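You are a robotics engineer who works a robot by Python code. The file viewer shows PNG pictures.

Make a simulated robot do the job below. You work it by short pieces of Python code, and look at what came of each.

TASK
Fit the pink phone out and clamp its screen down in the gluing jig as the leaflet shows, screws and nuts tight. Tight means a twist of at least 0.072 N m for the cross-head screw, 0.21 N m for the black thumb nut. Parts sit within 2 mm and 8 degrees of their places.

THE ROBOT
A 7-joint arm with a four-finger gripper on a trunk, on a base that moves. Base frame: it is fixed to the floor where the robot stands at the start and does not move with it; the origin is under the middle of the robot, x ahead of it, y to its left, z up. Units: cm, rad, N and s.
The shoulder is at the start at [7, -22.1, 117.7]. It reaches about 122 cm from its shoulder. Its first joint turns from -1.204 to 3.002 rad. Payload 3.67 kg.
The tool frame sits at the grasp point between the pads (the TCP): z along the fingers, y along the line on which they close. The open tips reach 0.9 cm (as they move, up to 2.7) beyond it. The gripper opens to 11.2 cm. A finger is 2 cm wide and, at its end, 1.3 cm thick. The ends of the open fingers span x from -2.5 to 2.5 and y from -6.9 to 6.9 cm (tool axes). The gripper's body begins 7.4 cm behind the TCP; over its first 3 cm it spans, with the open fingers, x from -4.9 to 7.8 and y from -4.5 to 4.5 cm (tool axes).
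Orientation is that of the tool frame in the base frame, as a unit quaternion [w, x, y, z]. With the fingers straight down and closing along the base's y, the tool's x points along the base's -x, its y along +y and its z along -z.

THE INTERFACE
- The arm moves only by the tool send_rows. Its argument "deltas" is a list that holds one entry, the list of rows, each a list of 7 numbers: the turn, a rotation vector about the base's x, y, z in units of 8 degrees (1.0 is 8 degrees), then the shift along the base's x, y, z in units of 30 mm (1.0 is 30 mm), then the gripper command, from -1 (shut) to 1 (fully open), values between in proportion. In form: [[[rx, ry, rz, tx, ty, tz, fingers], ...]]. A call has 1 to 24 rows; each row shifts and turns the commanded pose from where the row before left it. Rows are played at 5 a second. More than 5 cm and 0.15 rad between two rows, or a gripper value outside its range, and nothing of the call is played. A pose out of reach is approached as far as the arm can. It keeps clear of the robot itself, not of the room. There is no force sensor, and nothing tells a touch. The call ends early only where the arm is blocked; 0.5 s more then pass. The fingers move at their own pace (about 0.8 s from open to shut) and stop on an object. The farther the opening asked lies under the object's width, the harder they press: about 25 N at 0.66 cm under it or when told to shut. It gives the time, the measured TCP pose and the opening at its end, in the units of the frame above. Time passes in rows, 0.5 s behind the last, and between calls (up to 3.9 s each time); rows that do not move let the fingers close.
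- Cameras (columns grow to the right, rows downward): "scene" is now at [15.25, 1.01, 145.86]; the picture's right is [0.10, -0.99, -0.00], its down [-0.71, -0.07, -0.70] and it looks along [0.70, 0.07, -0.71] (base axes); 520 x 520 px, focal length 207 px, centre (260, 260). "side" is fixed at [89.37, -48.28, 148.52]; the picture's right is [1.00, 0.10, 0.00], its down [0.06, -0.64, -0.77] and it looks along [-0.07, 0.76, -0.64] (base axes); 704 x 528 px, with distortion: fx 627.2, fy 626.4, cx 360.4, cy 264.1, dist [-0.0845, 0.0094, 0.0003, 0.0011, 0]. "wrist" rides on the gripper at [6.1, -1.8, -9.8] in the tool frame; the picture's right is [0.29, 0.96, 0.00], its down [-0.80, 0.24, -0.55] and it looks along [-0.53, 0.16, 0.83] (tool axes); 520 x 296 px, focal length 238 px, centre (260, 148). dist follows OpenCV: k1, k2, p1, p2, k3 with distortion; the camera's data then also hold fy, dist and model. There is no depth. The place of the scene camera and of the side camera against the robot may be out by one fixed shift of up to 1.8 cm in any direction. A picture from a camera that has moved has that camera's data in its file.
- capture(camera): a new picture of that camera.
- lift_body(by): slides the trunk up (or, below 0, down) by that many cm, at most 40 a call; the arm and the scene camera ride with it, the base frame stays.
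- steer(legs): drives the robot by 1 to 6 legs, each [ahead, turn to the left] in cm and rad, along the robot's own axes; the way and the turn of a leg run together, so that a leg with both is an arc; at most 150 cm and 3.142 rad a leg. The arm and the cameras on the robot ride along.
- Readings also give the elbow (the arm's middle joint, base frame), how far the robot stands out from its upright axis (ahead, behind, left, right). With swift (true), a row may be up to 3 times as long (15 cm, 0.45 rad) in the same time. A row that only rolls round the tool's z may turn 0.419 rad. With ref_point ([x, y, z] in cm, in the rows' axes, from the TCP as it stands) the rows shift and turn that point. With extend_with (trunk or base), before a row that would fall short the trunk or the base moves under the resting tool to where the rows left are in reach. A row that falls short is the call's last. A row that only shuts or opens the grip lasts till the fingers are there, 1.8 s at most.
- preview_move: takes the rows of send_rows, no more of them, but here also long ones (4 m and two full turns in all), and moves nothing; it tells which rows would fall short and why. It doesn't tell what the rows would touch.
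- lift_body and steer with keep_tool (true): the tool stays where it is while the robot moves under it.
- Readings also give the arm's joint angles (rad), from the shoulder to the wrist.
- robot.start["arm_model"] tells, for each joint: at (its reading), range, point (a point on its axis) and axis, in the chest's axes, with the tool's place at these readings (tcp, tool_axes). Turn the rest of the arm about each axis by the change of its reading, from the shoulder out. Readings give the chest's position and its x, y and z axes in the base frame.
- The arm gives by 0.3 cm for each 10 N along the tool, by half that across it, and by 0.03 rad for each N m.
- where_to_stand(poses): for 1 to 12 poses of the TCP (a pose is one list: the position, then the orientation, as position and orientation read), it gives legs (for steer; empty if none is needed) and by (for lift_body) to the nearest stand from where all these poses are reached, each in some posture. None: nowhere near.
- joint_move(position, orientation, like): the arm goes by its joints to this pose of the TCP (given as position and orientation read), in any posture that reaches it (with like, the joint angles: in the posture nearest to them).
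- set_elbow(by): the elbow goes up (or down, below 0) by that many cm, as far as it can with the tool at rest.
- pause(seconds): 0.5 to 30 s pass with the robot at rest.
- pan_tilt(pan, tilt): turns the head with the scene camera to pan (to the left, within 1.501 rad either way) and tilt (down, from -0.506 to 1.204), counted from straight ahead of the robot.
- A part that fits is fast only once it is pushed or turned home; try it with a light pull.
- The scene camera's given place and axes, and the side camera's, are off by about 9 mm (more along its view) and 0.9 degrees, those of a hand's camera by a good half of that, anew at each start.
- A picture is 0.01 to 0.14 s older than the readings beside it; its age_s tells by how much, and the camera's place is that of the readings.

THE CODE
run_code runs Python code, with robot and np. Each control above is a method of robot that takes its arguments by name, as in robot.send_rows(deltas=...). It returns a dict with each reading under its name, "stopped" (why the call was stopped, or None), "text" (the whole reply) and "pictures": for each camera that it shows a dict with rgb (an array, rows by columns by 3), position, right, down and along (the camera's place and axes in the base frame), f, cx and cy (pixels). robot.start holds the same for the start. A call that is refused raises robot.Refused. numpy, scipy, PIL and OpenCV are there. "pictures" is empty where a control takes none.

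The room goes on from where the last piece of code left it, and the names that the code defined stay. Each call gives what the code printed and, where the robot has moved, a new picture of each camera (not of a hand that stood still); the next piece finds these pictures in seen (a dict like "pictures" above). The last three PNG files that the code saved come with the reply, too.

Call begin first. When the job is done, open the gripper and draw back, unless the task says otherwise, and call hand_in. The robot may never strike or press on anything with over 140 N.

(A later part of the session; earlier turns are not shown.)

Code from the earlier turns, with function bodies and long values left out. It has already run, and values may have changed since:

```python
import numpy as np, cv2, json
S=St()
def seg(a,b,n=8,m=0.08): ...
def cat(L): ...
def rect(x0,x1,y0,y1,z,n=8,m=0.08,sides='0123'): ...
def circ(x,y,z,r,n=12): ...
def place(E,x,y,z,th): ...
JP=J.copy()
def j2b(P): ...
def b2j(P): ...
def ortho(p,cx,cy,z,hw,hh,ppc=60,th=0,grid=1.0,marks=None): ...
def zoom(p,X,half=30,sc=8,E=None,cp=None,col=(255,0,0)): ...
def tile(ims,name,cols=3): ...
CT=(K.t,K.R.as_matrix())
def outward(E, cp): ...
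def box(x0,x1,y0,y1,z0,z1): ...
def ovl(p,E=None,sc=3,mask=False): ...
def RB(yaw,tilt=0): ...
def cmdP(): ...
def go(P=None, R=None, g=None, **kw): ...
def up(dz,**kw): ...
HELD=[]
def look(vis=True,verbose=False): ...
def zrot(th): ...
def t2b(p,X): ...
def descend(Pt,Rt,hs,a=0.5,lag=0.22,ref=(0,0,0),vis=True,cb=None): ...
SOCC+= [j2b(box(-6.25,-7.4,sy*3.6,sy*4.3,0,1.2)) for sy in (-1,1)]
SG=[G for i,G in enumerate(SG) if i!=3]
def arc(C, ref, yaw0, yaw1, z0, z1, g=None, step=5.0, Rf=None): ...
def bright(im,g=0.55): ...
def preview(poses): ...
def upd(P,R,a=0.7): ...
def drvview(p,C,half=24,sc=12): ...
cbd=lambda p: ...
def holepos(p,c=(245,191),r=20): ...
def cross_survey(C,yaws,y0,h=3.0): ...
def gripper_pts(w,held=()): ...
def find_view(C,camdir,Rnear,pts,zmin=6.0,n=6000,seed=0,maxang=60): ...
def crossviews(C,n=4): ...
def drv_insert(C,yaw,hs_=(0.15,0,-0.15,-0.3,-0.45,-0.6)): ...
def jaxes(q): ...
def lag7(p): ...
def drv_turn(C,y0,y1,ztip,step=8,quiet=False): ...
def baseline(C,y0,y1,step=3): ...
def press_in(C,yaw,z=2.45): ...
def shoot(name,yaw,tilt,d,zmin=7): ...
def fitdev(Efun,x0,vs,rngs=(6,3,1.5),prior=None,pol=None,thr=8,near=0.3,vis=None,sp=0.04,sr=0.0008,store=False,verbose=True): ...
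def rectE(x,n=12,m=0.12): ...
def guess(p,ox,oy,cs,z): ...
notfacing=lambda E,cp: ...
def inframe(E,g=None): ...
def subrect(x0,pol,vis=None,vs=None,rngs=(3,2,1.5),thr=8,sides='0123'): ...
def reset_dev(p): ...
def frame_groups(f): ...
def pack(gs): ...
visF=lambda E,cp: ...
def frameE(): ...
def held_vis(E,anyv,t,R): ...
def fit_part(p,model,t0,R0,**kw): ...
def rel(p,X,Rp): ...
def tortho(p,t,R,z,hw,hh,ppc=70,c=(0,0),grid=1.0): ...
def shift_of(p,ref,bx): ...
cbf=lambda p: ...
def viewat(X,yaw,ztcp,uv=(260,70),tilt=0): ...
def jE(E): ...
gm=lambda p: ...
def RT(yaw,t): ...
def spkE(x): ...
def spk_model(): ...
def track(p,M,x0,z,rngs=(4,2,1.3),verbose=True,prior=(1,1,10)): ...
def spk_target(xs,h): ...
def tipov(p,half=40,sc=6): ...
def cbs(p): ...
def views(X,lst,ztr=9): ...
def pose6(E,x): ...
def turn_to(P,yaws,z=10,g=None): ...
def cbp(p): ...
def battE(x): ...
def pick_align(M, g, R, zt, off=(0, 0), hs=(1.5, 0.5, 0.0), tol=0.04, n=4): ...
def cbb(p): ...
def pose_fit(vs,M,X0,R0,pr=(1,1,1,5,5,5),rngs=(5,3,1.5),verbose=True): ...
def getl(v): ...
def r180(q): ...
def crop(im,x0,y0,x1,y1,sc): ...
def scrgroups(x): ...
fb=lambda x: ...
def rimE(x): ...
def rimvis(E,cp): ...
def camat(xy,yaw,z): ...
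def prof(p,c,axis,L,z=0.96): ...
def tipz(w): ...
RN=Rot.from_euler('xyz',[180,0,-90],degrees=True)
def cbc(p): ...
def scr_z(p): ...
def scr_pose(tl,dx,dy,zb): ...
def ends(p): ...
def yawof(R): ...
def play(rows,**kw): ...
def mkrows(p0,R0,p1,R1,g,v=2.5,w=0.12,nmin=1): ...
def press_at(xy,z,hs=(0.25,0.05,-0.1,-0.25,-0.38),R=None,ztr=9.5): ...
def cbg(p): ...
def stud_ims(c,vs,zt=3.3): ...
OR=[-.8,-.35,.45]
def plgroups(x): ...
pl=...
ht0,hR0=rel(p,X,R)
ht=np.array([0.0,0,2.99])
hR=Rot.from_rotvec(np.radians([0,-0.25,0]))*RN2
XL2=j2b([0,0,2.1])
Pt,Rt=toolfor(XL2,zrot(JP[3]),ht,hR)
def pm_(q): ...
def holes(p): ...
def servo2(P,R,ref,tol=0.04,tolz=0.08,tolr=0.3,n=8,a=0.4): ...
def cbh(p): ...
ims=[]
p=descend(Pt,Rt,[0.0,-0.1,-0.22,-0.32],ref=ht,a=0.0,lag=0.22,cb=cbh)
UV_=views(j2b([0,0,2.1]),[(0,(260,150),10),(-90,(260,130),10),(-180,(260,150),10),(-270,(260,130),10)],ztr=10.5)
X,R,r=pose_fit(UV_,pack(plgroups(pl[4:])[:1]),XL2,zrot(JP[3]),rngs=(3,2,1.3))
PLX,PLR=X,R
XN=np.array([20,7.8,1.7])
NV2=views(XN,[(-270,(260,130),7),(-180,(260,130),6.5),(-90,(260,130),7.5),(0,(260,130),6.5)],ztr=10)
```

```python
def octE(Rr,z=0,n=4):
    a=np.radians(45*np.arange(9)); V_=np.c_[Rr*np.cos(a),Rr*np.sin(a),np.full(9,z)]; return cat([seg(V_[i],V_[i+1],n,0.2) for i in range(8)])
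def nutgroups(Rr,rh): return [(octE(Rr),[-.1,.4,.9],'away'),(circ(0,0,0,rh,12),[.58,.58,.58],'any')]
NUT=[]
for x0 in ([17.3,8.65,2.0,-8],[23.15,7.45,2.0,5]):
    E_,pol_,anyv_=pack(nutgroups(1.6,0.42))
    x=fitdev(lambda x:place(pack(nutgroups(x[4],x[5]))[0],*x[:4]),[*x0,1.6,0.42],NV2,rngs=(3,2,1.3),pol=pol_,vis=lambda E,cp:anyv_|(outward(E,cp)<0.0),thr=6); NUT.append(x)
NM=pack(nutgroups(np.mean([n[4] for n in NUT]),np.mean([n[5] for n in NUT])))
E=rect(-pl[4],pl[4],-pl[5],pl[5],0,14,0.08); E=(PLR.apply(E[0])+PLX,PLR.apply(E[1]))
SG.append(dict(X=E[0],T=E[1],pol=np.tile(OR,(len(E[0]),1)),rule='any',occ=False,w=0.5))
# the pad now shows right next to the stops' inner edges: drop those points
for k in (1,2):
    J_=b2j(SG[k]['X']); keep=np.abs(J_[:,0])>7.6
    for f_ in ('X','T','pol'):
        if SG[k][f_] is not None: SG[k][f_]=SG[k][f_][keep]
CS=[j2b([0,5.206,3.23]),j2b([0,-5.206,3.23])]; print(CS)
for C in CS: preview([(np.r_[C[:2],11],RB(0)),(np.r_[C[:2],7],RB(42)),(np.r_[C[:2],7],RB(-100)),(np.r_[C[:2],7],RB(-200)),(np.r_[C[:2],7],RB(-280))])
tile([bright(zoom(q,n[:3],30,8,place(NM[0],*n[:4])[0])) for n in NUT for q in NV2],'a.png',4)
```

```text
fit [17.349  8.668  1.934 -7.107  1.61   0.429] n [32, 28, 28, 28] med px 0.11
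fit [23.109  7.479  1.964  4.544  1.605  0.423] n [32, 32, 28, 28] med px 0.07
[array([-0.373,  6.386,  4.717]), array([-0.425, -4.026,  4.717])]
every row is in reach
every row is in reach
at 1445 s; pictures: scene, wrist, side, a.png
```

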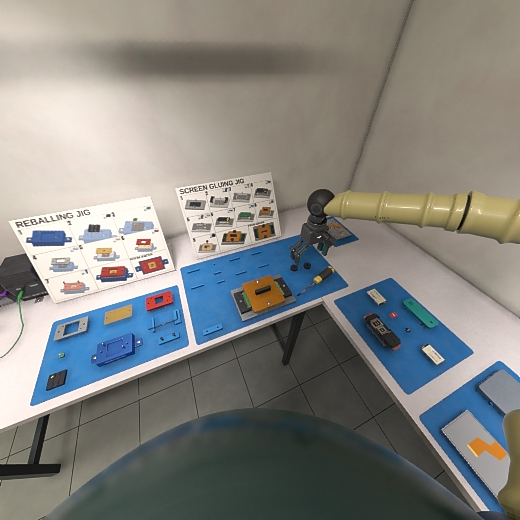

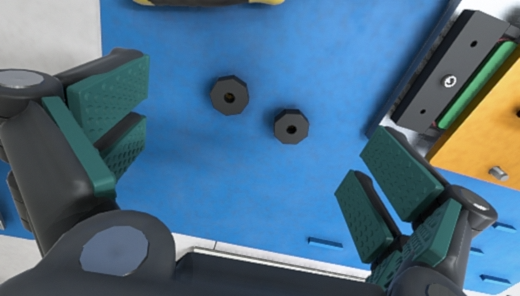

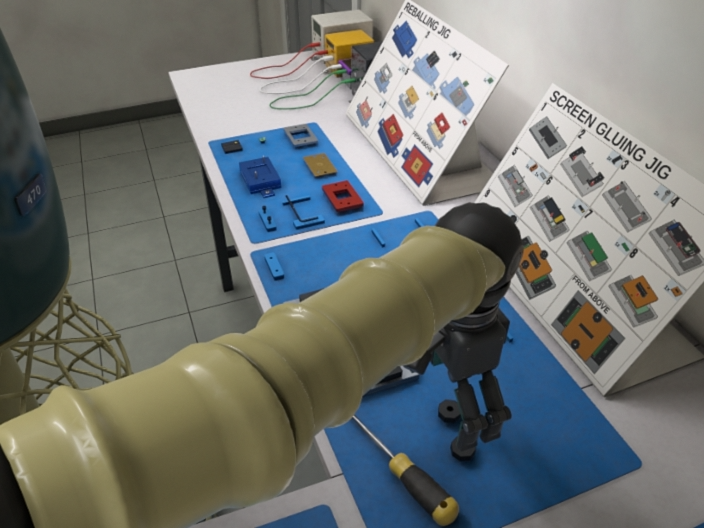

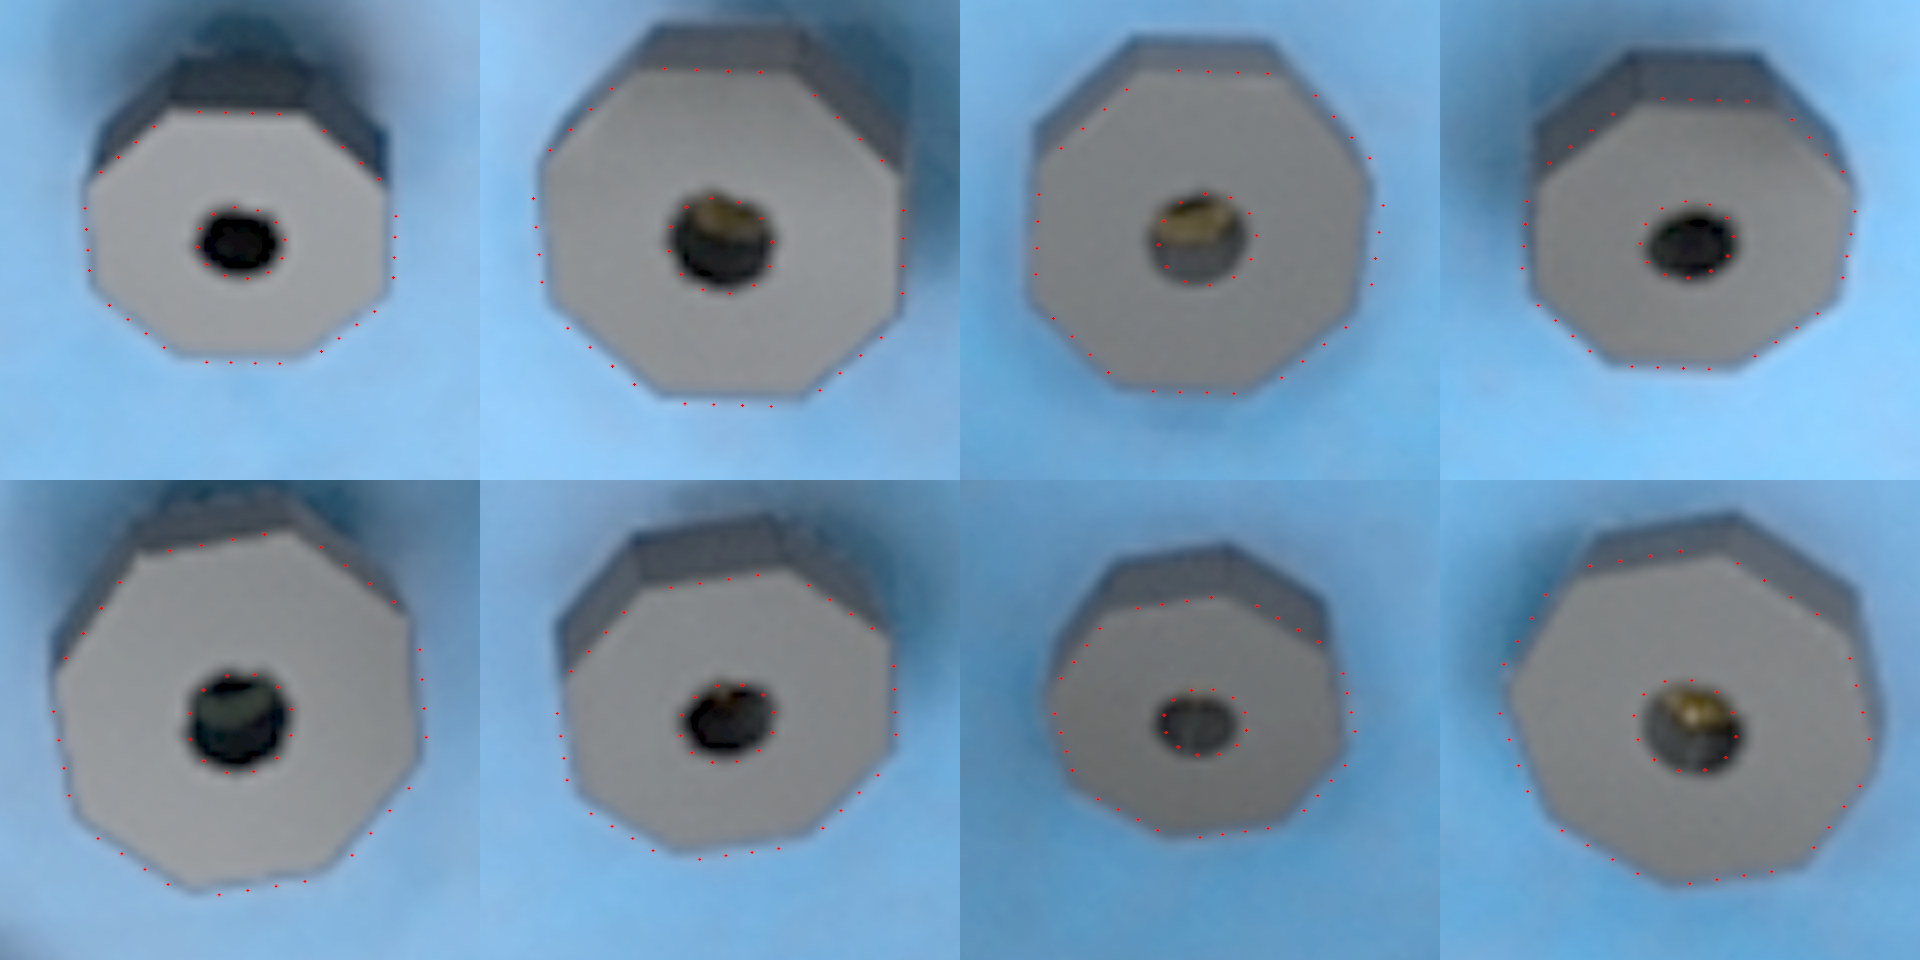

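```python
def pick_nut(n):
    global ht0,hR0
    g=np.array([n[0],n[1],1.95,n[3]]); R=RB(n[3]); ZT=0.79+tipz(2.76)
    go(np.r_[g[:2],10],R,g=3.9); p=look(); upd(p['P'],p['R'])
    p,xs=pick_align(NM,g,R,ZT,hs=(1.8,0.6,0),n=6,tol=0.04)
    ht0,hR0=rel(p,[xs[0],xs[1],1.95],zrot(xs[2])); print(ht0,hR0.as_euler('xyz',degrees=True))
    return p,xs
p,xs=pick_nut(NUT[0]); ims=[zoom(p,[0,0,1.5],50,6,hR0.apply(NM[0][0])+ht0,CT)]
go(g=2.2,hold=3); p=look(); print(p['grip'],p['P']); 
t1,R1=fit_part(p,NM,ht0,hR0,sp=0.08,sr=0.02,rngs=(3,2,1.3),thr=6); ims.append(bright(zoom(p,[0,0,1.5],50,6,p['hE'],CT)))
up(0.8,v=0.4); p=look(); print(p['grip'],p['P'])
t2,R2=fit_part(p,NM,ht0,hR0,sp=0.08,sr=0.02,rngs=(3,2,1.3),thr=6); ims.append(bright(zoom(p,[0,0,1.5],50,6,p['hE'],CT)))
print((R2*RN.inv()).as_rotvec(degrees=True))
tile(ims,'a.png',3)
```

```text
h 1.8 4 True e [-0.081 -0.015 -0.04 ] er [-0.204  0.044  0.274] xs [17.415  8.708 -7.444] n 51
h 0.6 4 True e [-0.03   0.015  0.074] er [-0.155  0.134 -0.094] xs [17.401  8.736 -7.081] n 42
h 0 5 False e [-0.022  0.056 -0.071] er [-0.417 -0.21  -0.085] xs [17.418  8.711 -7.111] n 38
[ 0.043 -0.023  1.409] [-179.612   -0.26   -90.086]
2.82 [17.318  8.737  3.414]
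held t [0.086 0.009 1.385] dt [ 0.043  0.032 -0.024] dr [ 0.473 -0.157  0.053] n 20 0 med 0.18
2.82 [17.405  8.764  4.204]
held t [0.081 0.008 1.398] dt [ 0.037  0.03  -0.01 ] dr [ 0.588  0.162 -0.17 ] n 20 0 med 0.13
[ 0.327 -0.225 -0.256]
at 1458 s; pictures: scene, wrist, side, a.png
```

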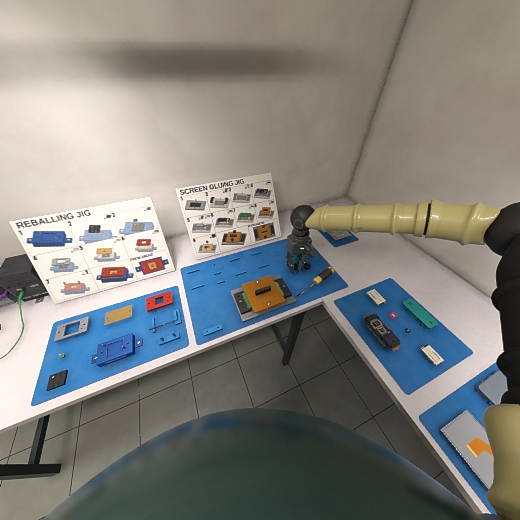

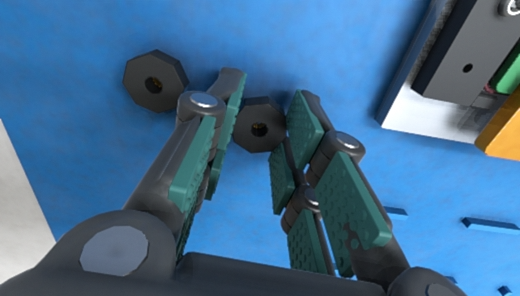

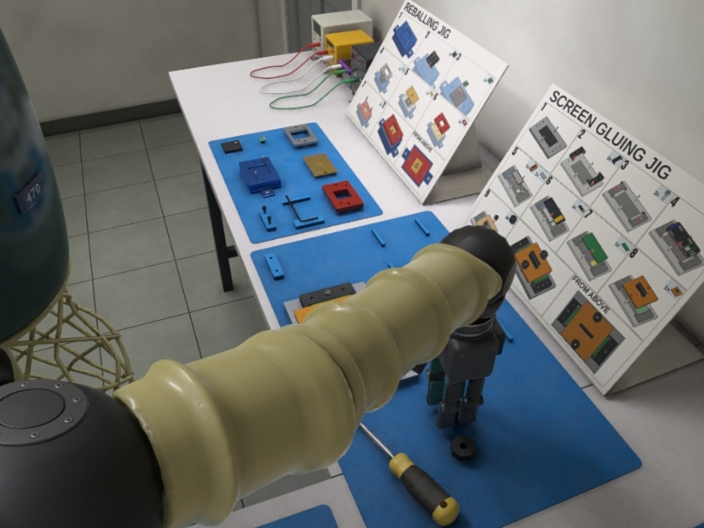

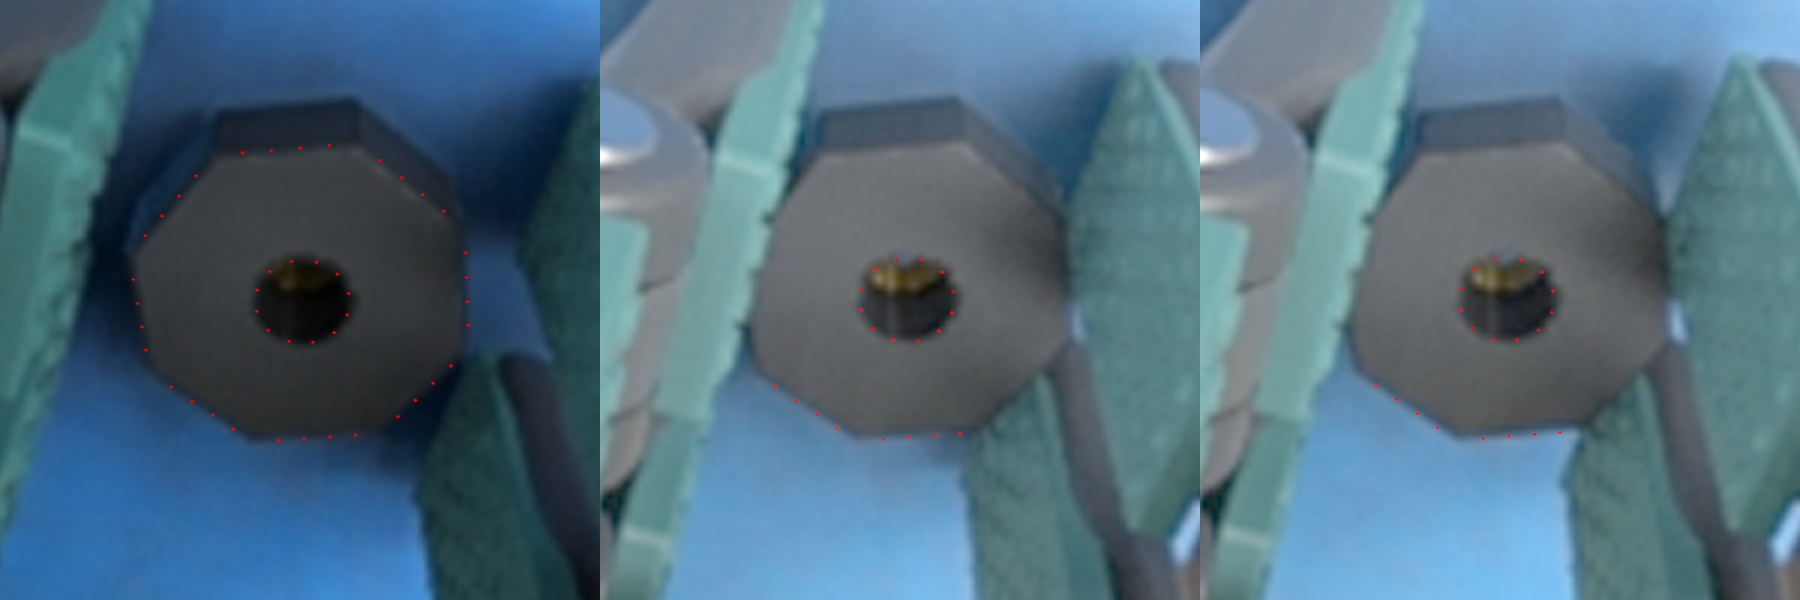

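```python
NB=np.array([0.04,0,3.09]); pref=p
HELD[:]=[box(-1.7,1.7,-1.7,1.7,1.35,3.15)]
def nutpose(C,yaw,zb): 
    R=RB(yaw); return np.r_[C[:2],zb]-R.apply(NB),R
C=CS[0]; Pt,Rt=nutpose(C,40,C[2])
go(np.r_[cmdP()[:2],11],v=1.5); go(np.r_[Pt[:2],11],Rt,v=2); p=look(); upd(p['P'],p['R'])
go(Pt+[0,0,1.0],Rt,v=1.0); p=look(); upd(p['P'],p['R'])
p=servo2(Pt+[0,0,0.2],Rt,ref=NB,tol=0.035,tolr=0.3,n=10)
ims=[]
def cbn(p): print('    nut bottom',t2b(p,NB)-C,'shift',shift_of(p,pref,(245,112,272,142)),'lag7',lag7(p)); ims.append(bright(zoom(p,[0,0,1.5],40,5,None,CT)))
cbn(p)
p=descend(Pt,Rt,[0.0,-0.12,-0.24,-0.36,-0.5],ref=NB,a=0.3,lag=0.16,cb=cbn)
tile(ims,'a.png',5); tile([ovl(p,p['used'],3)],'b.png',1)
```

```text
servo2 1 True e [-0.005  0.019 -0.072] er [0.113 0.011 0.182] n 87
    nut bottom [-0.005  0.019  0.128] shift (array([0., 0.]), 0.79) lag7 [-0.09  -0.074 -0.156]
h 0.00 e [ 0.024 -0.089 -0.071] er [0.08  0.084 0.136] n 88 g 2.82
    nut bottom [ 0.024 -0.089 -0.071] shift (array([0., 0.]), 0.79) lag7 [-0.017 -0.115 -0.13 ]
h -0.12 e [-0.007  0.053  0.015] er [0.079 0.075 0.145] n 88 g 2.82
    nut bottom [-0.007  0.053 -0.105] shift (array([0., 0.]), 0.79) lag7 [-0.023 -0.107 -0.138]
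h -0.24 e [ 0.038  0.031 -0.022] er [0.071 0.075 0.147] n 87 g 2.82
    nut bottom [ 0.038  0.031 -0.262] shift (array([0. , 0.5]), 0.67) lag7 [-0.015 -0.102 -0.142]
h -0.36 e [0.033 0.033 0.098] er [0.07  0.075 0.147] n 87 g 2.82
    nut bottom [ 0.033  0.033 -0.262] shift (array([0. , 0.5]), 0.67) lag7 [-0.015 -0.102 -0.143]
h -0.50 e [ 0.012  0.019 -0.018] er [0.045 0.101 0.161] n 86 g 2.82
    nut bottom [ 0.012  0.019 -0.518] shift (array([ 0.  , -0.25]), 0.78) lag7 [ 0.023 -0.108 -0.168]
at 1466 s; pictures: scene, wrist, side, a.png, b.png
```

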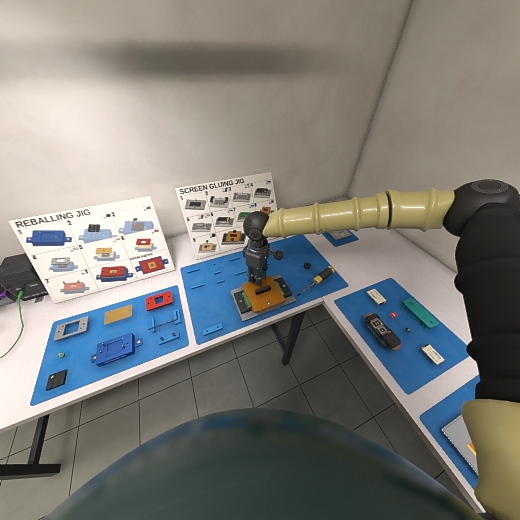

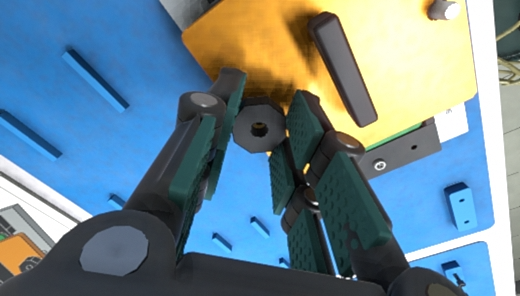

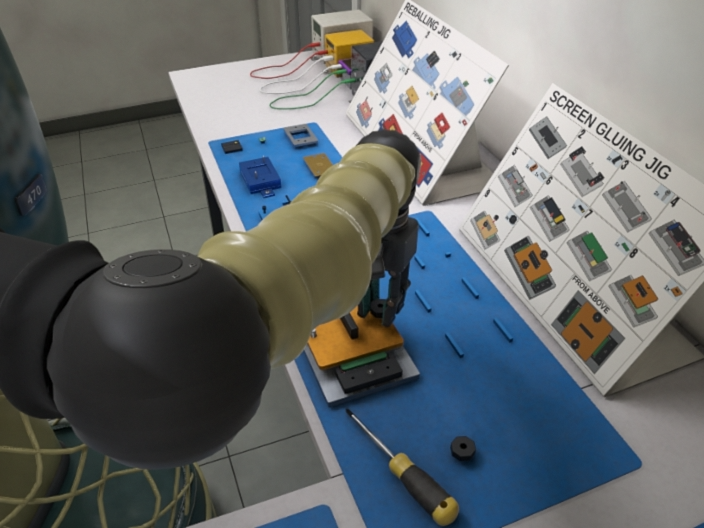

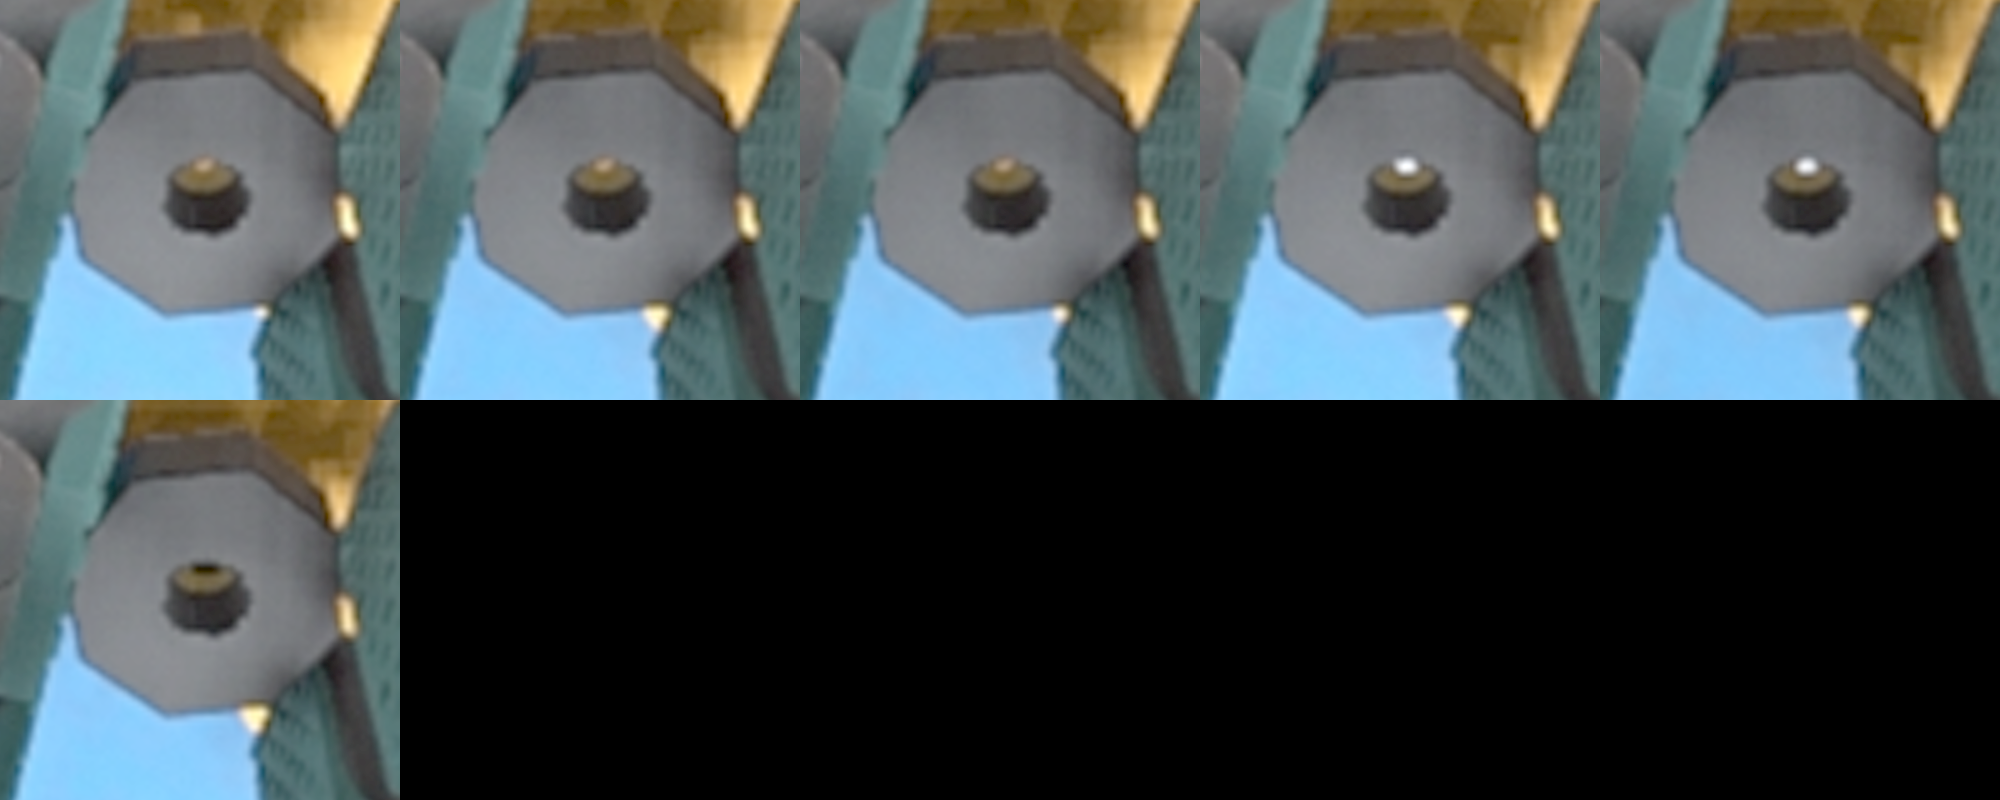

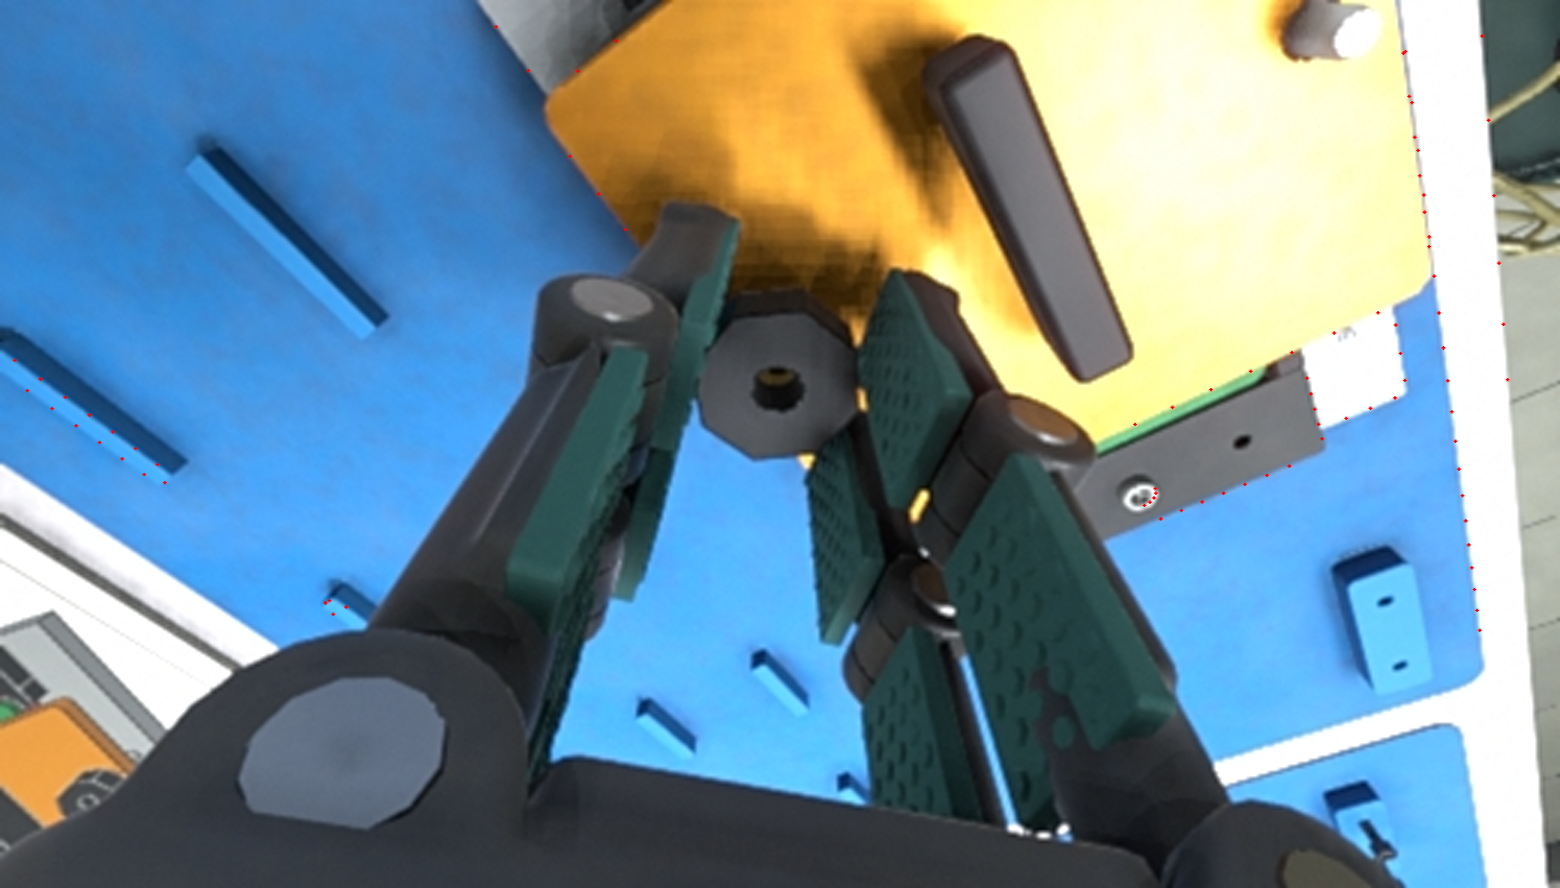

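```python
ims=[]
p=descend(Pt,Rt,[-0.6,-0.7,-0.8,-0.9,-1.0],ref=NB,a=0.3,lag=0.17,cb=cbn)
tile(ims,'a.png',5)
```

```text
h -0.60 e [-0.012 -0.002 -0.061] er [0.073 0.143 0.127] n 86 g 2.79
    nut bottom [-0.012 -0.002 -0.661] shift (array([-0.75,  0.5 ]), 0.78) lag7 [ 0.024 -0.159 -0.134]
h -0.70 e [0.    0.006 0.043] er [0.11  0.228 0.074] n 86 g 2.79
    nut bottom [ 0.     0.006 -0.657] shift (array([-0.5,  0.5]), 0.78) lag7 [ 0.044 -0.25  -0.088]
h -0.80 e [-0.009  0.     0.144] er [0.187 0.172 0.098] n 86 g 2.79
    nut bottom [-0.009  0.    -0.656] shift (array([-0.5,  0.5]), 0.78) lag7 [-0.056 -0.249 -0.082]
h -0.90 e [-0.01   0.004  0.244] er [0.198 0.183 0.094] n 86 g 2.79
    nut bottom [-0.01   0.004 -0.656] shift (array([-0.5,  0.5]), 0.78) lag7 [-0.059 -0.264 -0.076]
lag
at 1468 s; pictures: scene, wrist, side, a.png
```

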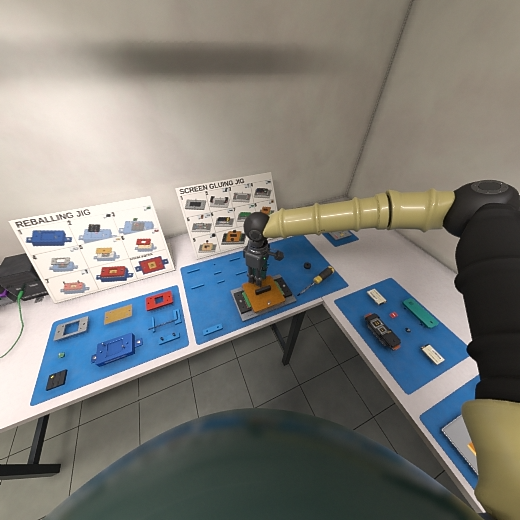

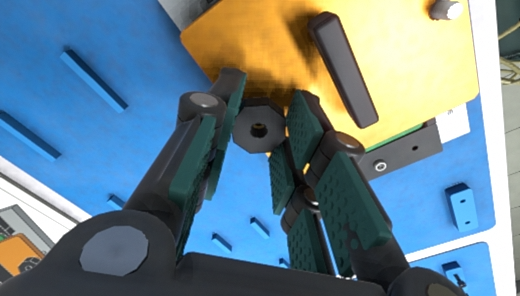

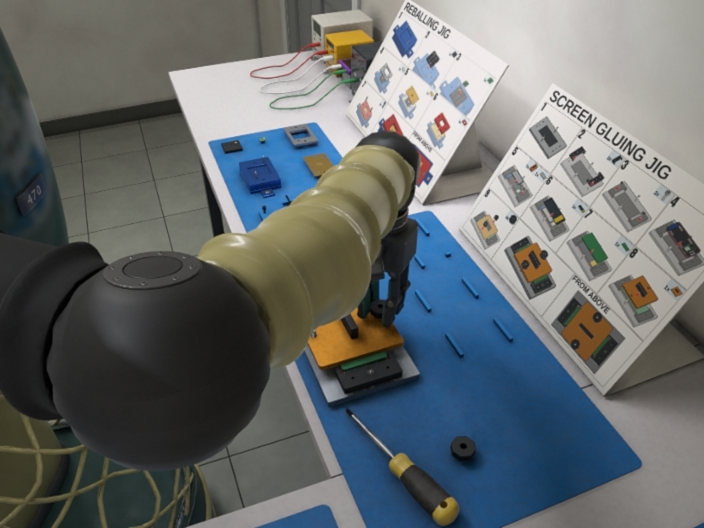

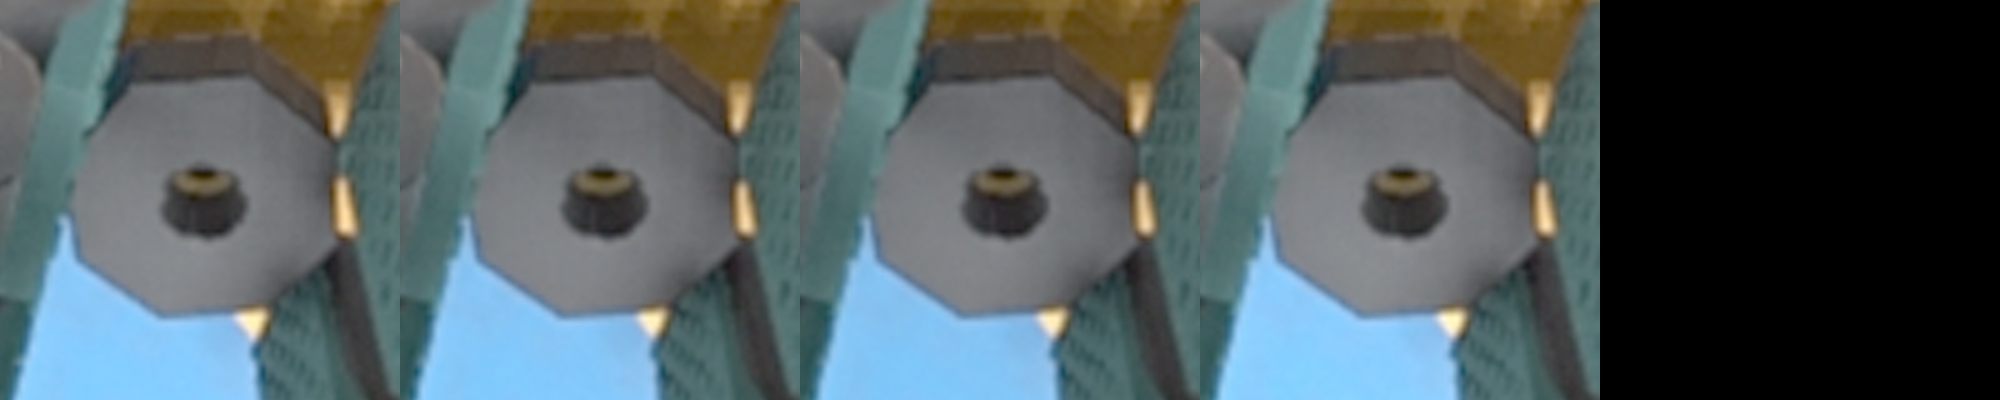

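```python
NB=np.array([0.02,0,3.09])
def seg_turn(C,y0,y1,zb0,zb1,step=7.5):
    return arc(C,NB,y0,y1,zb0+NB[2],zb1+NB[2],step=step)
LOG=[]
def nrep(p,C,yaw,zb,tag=''):
    e=t2b(p,NB)-C; l=lag7(p); LOG.append((tag,yaw,e[2],zb-C[2],l[2],p['grip']))
    print(tag,'yaw %.0f'%yaw,'xy',e[:2],'z %.3f cmd %.3f'%(e[2],zb-C[2]),'lag7',l,'g',p['grip'],'n',len(p['used'])); return e,l
ims=[]; zb=C[2]-0.78
go(*nutpose(C,40,zb),v=0.4)
for y in range(40,-275,-45):
    seg_turn(C,y,y-45,zb,zb-0.016); zb-=0.016; p=look(); e,l=nrep(p,C,y-45,zb); ims.append(bright(zoom(p,[0,0,1.5],40,5,None,CT)))
    if l[2]<-0.8: break
tile(ims,'a.png',5)
```

```text
 yaw -5 xy [-0.002  0.013] z -0.678 cmd -0.796 lag7 [-0.167 -0.245 -0.202] g 2.79 n 83
 yaw -50 xy [0.001 0.024] z -0.701 cmd -0.812 lag7 [-0.016 -0.057 -0.122] g 2.79 n 68
 yaw -95 xy [ 0.017 -0.   ] z -0.710 cmd -0.828 lag7 [-0.088 -0.139 -0.115] g 2.79 n 97
 yaw -140 xy [ 0.016 -0.018] z -0.727 cmd -0.844 lag7 [-0.068 -0.105 -0.197] g 2.79 n 98
 yaw -185 xy [ 0.009 -0.029] z -0.753 cmd -0.860 lag7 [-0.002 -0.061 -0.206] g 2.79 n 86
 yaw -230 xy [ 0.001 -0.031] z -0.789 cmd -0.876 lag7 [ 0.006 -0.013 -0.001] g 2.79 n 103
 yaw -275 xy [ 0.001 -0.01 ] z -0.794 cmd -0.892 lag7 [ 0.137 -0.224 -0.058] g 2.79 n 71
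at 1479 s; pictures: scene, wrist, side, a.png
```

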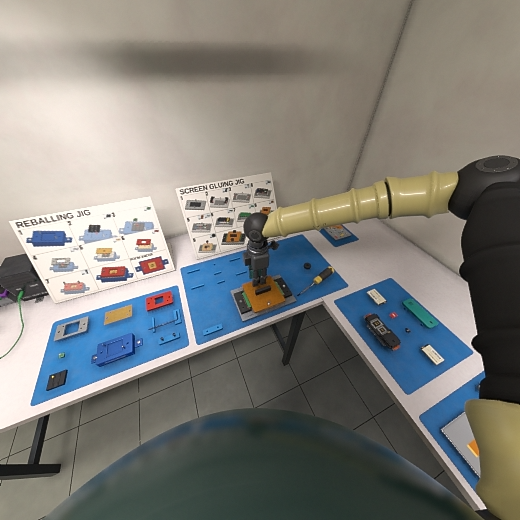

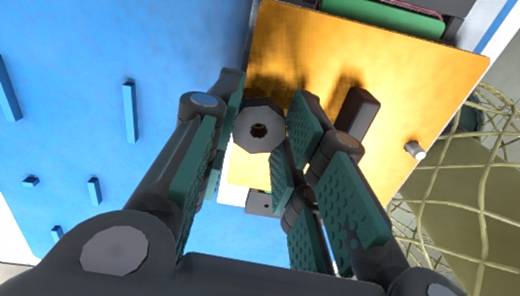

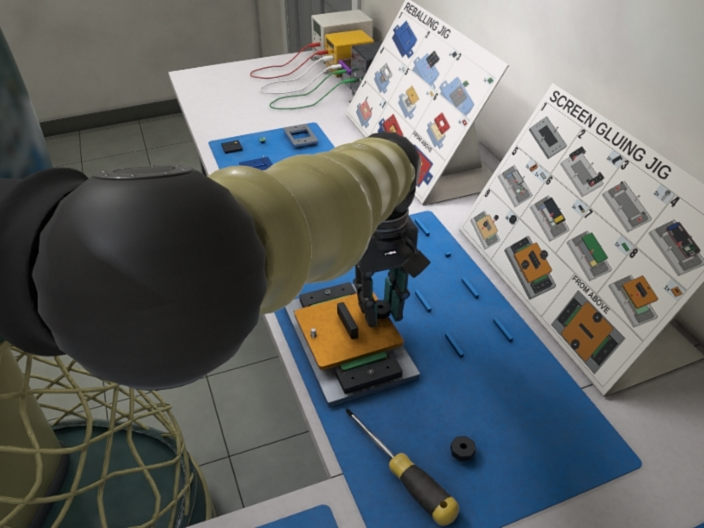

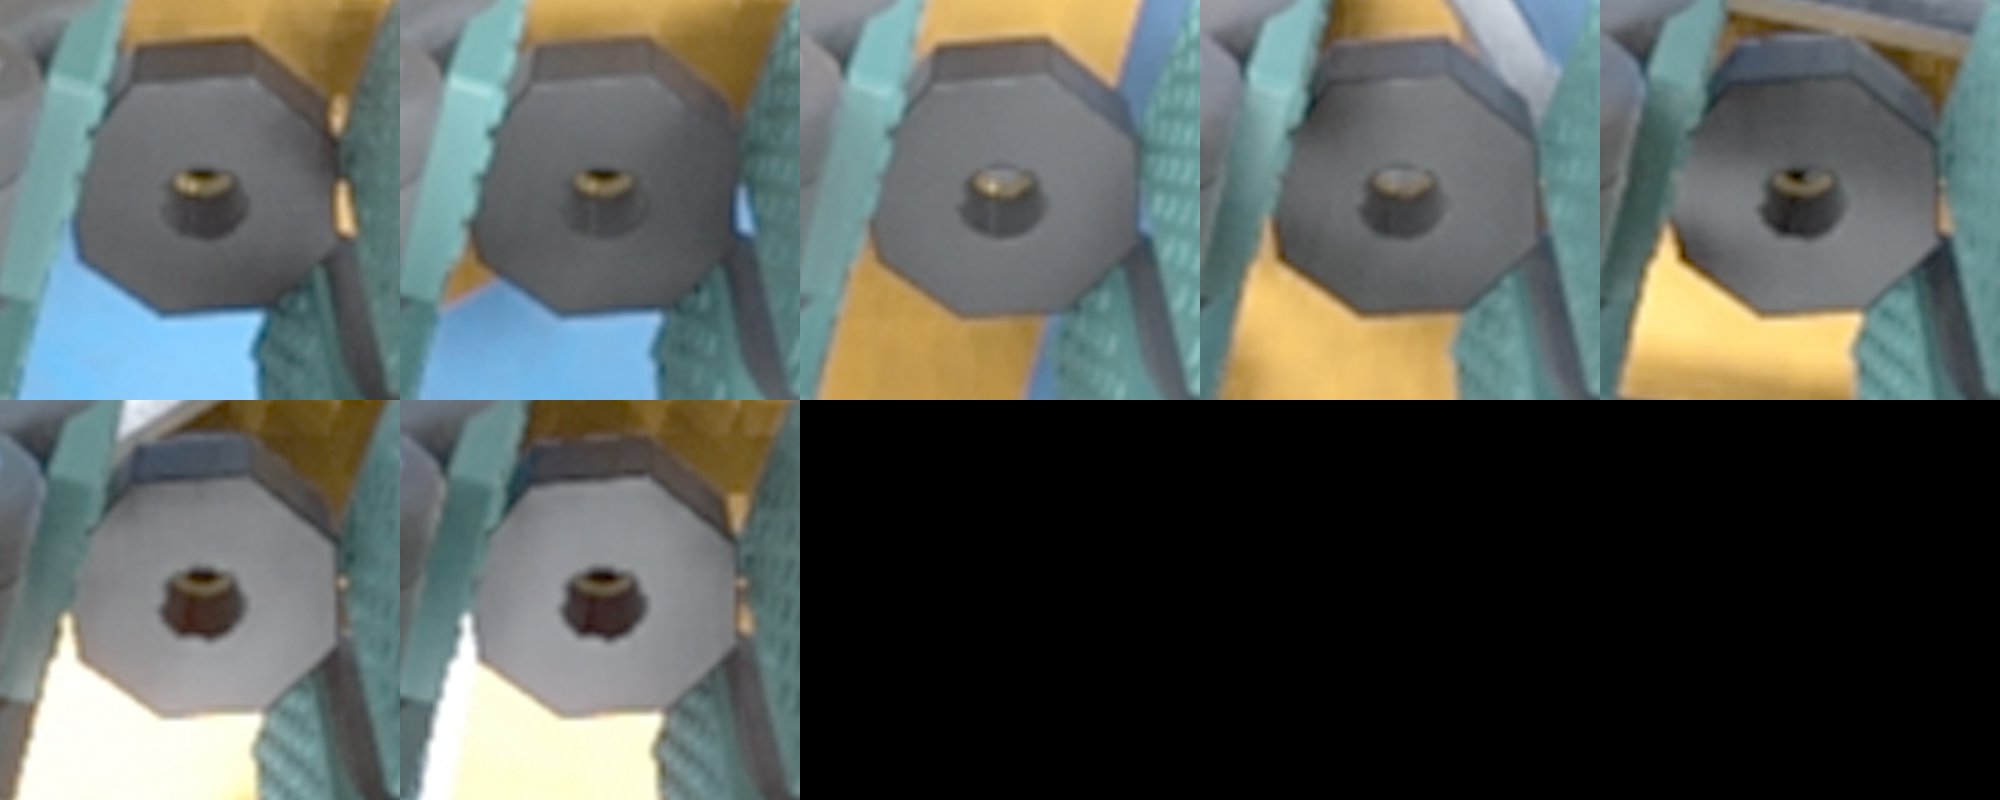

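```python
go(*nutpose(C,-275,C[2]-0.62),v=0.3); p=look(); nrep(p,C,-275,C[2]-0.62,'pull')
def regrip(C,zb,yfrom=-275,yto=40,opn=3.85,gw=2.1):
    go(*nutpose(C,yfrom,zb),v=0.3); go(g=opn,hold=2)
    ys=np.linspace(yfrom,yto,4)
    for a,b in zip(ys[:-1],ys[1:]):
        seg_turn(C,a,b,zb,zb,step=8); p=look(); e=t2b(p,NB)-np.r_[C[:2],zb]; S.off+=0.5*e
    P,R=nutpose(C,yto,zb); p=servo2(P,R,ref=NB,tol=0.05,tolz=0.05,tolr=0.35,n=8); l0=lag7(p)
    go(g=gw,hold=3); p=look(); nrep(p,C,yto,zb,'grip'); return p
def run_down(C,zb,y0=40,y1=-275,st=45,lim=-0.45,zstop=-1.2,push=0.04):
    zc=zb-push; ims=[]; y=y0
    while y>y1+0.1:
        yn=max(y-st,y1); dz=0.14*(y-yn)/360
        seg_turn(C,y,yn,zc,zc-dz); zc-=dz; y=yn; p=look(); e,l=nrep(p,C,y,zc); ims.append(bright(zoom(p,[0,0,1.5],40,5,None,CT)))
        if l[2]<lim or e[2]<zstop: print('halt'); break
    return y,C[2]+e[2],ims
p=regrip(C,C[2]-0.79)
y,zb,ims=run_down(C,t2b(p,NB)[2])
tile(ims,'a.png',5)
```

```text
pull yaw -275 xy [-0.013 -0.001] z -0.783 cmd -0.620 lag7 [ 0.128 -0.146  0.044] g 2.79 n 73
servo2 0 True e [ 0.037 -0.012 -0.046] er [0.184 0.096 0.17 ] n 81
grip yaw 40 xy [ 0.027 -0.029] z -0.760 cmd -0.790 lag7 [ 0.102 -0.154 -0.25 ] g 2.76 n 86
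 yaw -5 xy [-0.015 -0.037] z -0.767 cmd -0.818 lag7 [-0.094 -0.057 -0.114] g 2.76 n 83
 yaw -50 xy [-0.041 -0.019] z -0.788 cmd -0.835 lag7 [-0.077  0.063 -0.26 ] g 2.76 n 67
 yaw -95 xy [-0.049  0.008] z -0.806 cmd -0.853 lag7 [-0.062  0.018 -0.053] g 2.76 n 95
 yaw -140 xy [-0.016  0.031] z -0.836 cmd -0.870 lag7 [0.066 0.159 0.086] g 2.76 n 101
 yaw -185 xy [0.01  0.037] z -0.828 cmd -0.888 lag7 [ 0.074 -0.102  0.045] g 2.76 n 86
 yaw -230 xy [0.039 0.01 ] z -0.875 cmd -0.905 lag7 [ 0.029 -0.087 -0.204] g 2.76 n 105
 yaw -275 xy [ 0.044 -0.002] z -0.916 cmd -0.923 lag7 [-0.253 -0.123  0.301] g 2.76 n 75
at 1502 s; pictures: scene, wrist, side, a.png
```

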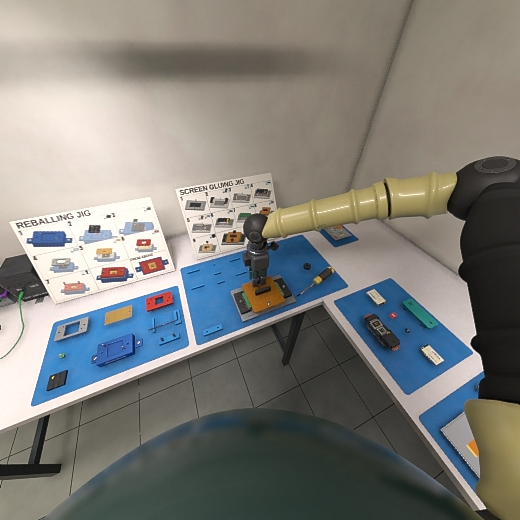

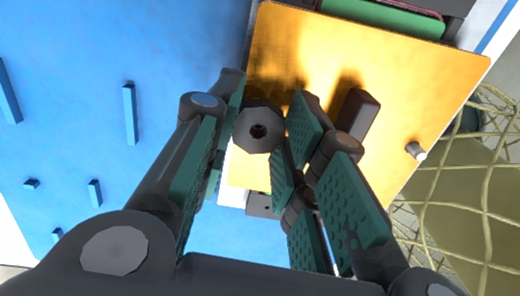

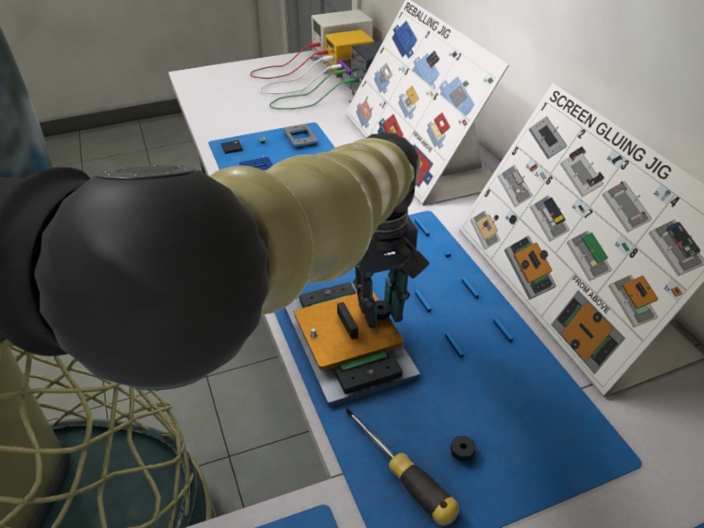

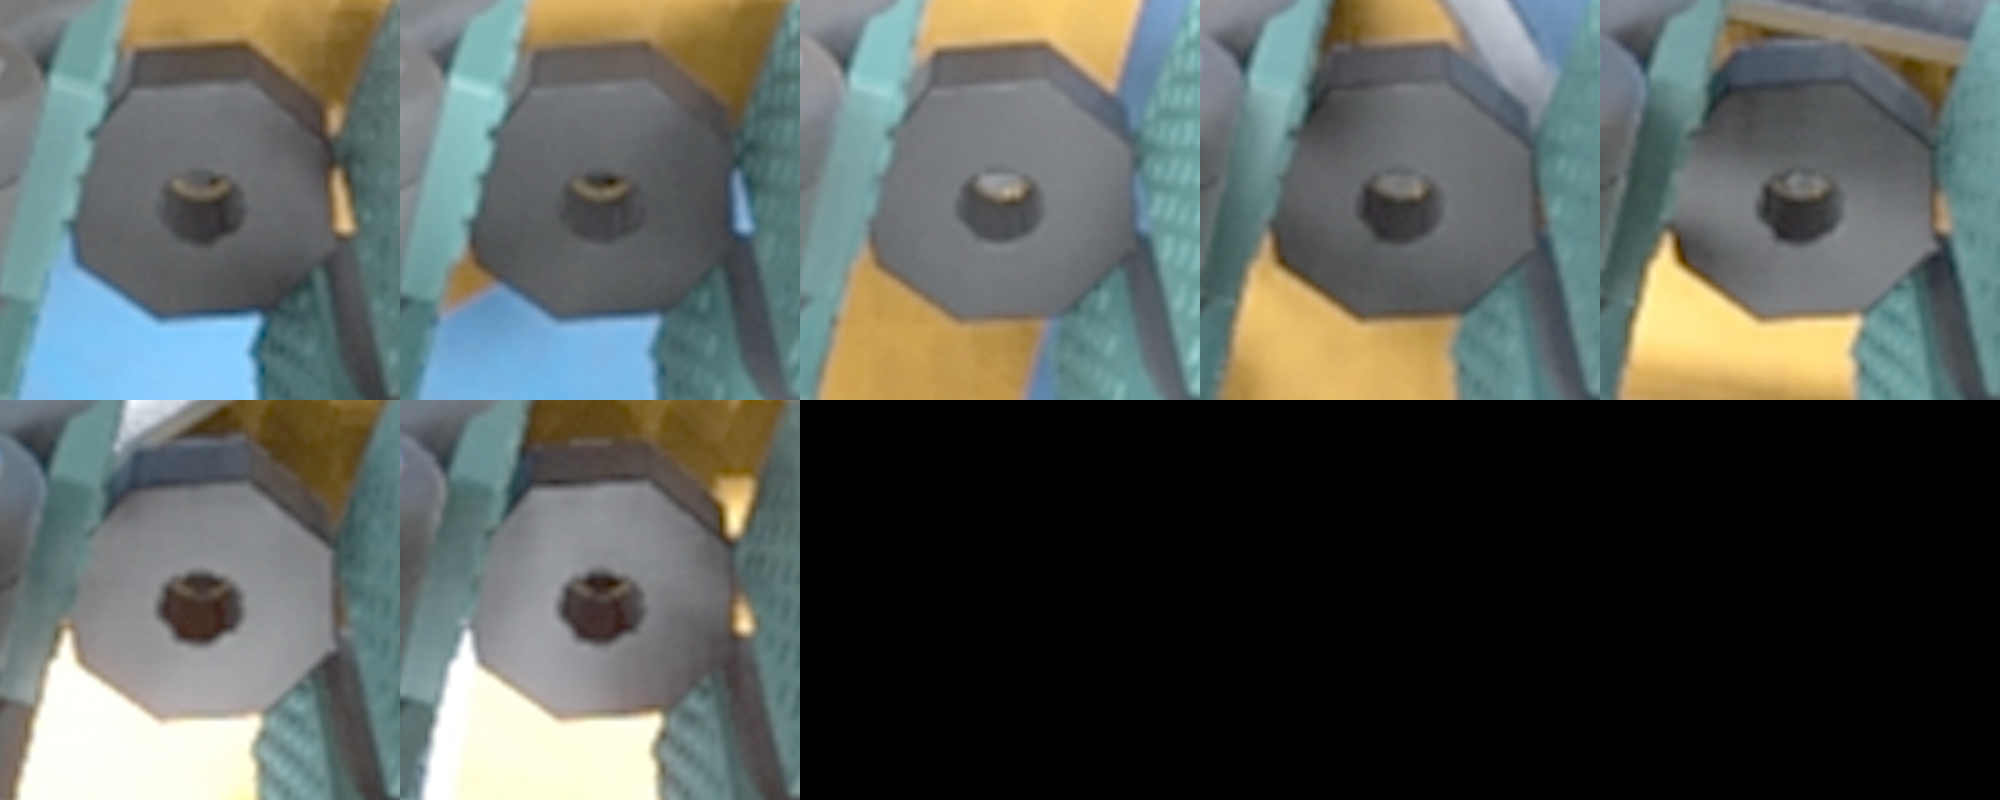

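```python
go(*nutpose(C,-275,zb),v=0.3); go(g=3.85,hold=2); HELD[:]=[]
up(2.5,v=0.8); go(np.r_[cmdP()[:2],11],v=1.5)
SOCC.append(box(-1.65,1.65,-1.65,1.65,-1.1,0.95)+CS[0]); ZN=[zb,None]
turn_to(NUT[1],[-140],z=11)
p,xs=pick_nut(NUT[1]); ims=[zoom(p,[0,0,1.5],50,6,hR0.apply(NM[0][0])+ht0,CT)]
go(g=2.2,hold=3); p=look(); print(p['grip'],p['P']); 
t1,R1=fit_part(p,NM,ht0,hR0,sp=0.08,sr=0.02,rngs=(3,2,1.3),thr=6); ims.append(bright(zoom(p,[0,0,1.5],50,6,p['hE'],CT)))
up(0.8,v=0.4); p=look(); print(p['grip'],p['P'])
t2,R2=fit_part(p,NM,ht0,hR0,sp=0.08,sr=0.02,rngs=(3,2,1.3),thr=6); ims.append(bright(zoom(p,[0,0,1.5],50,6,p['hE'],CT)))
print((R2*RN.inv()).as_rotvec(degrees=True))
tile(ims,'a.png',3)
```

```text
h 1.8 1 True e [-0.072  0.009  0.081] er [ 0.265 -0.26   0.069] xs [23.122  7.534  4.895] n 47
h 0.6 1 True e [ 0.081 -0.038  0.065] er [-0.11  -0.009  0.189] xs [23.177  7.534  4.793] n 40
h 0 5 False e [0.007 0.017 0.032] er [-0.183  0.092  0.897] xs [23.114  7.529  4.041] n 37
[0.011 0.005 1.512] [-179.824    0.104  -89.102]
2.81 [23.151  7.581  3.438]
held t [0.003 0.028 1.472] dt [-0.009  0.022 -0.04 ] dr [ 0.94   0.176 -0.27 ] n 20 0 med 0.18
2.81 [23.178  7.49   4.292]
held t [0.007 0.034 1.471] dt [-0.005  0.028 -0.041] dr [ 0.97   0.146 -0.278] n 20 0 med 0.17
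[ 1.077 -0.038  0.617]
at 1523 s; pictures: scene, wrist, side, a.png
```

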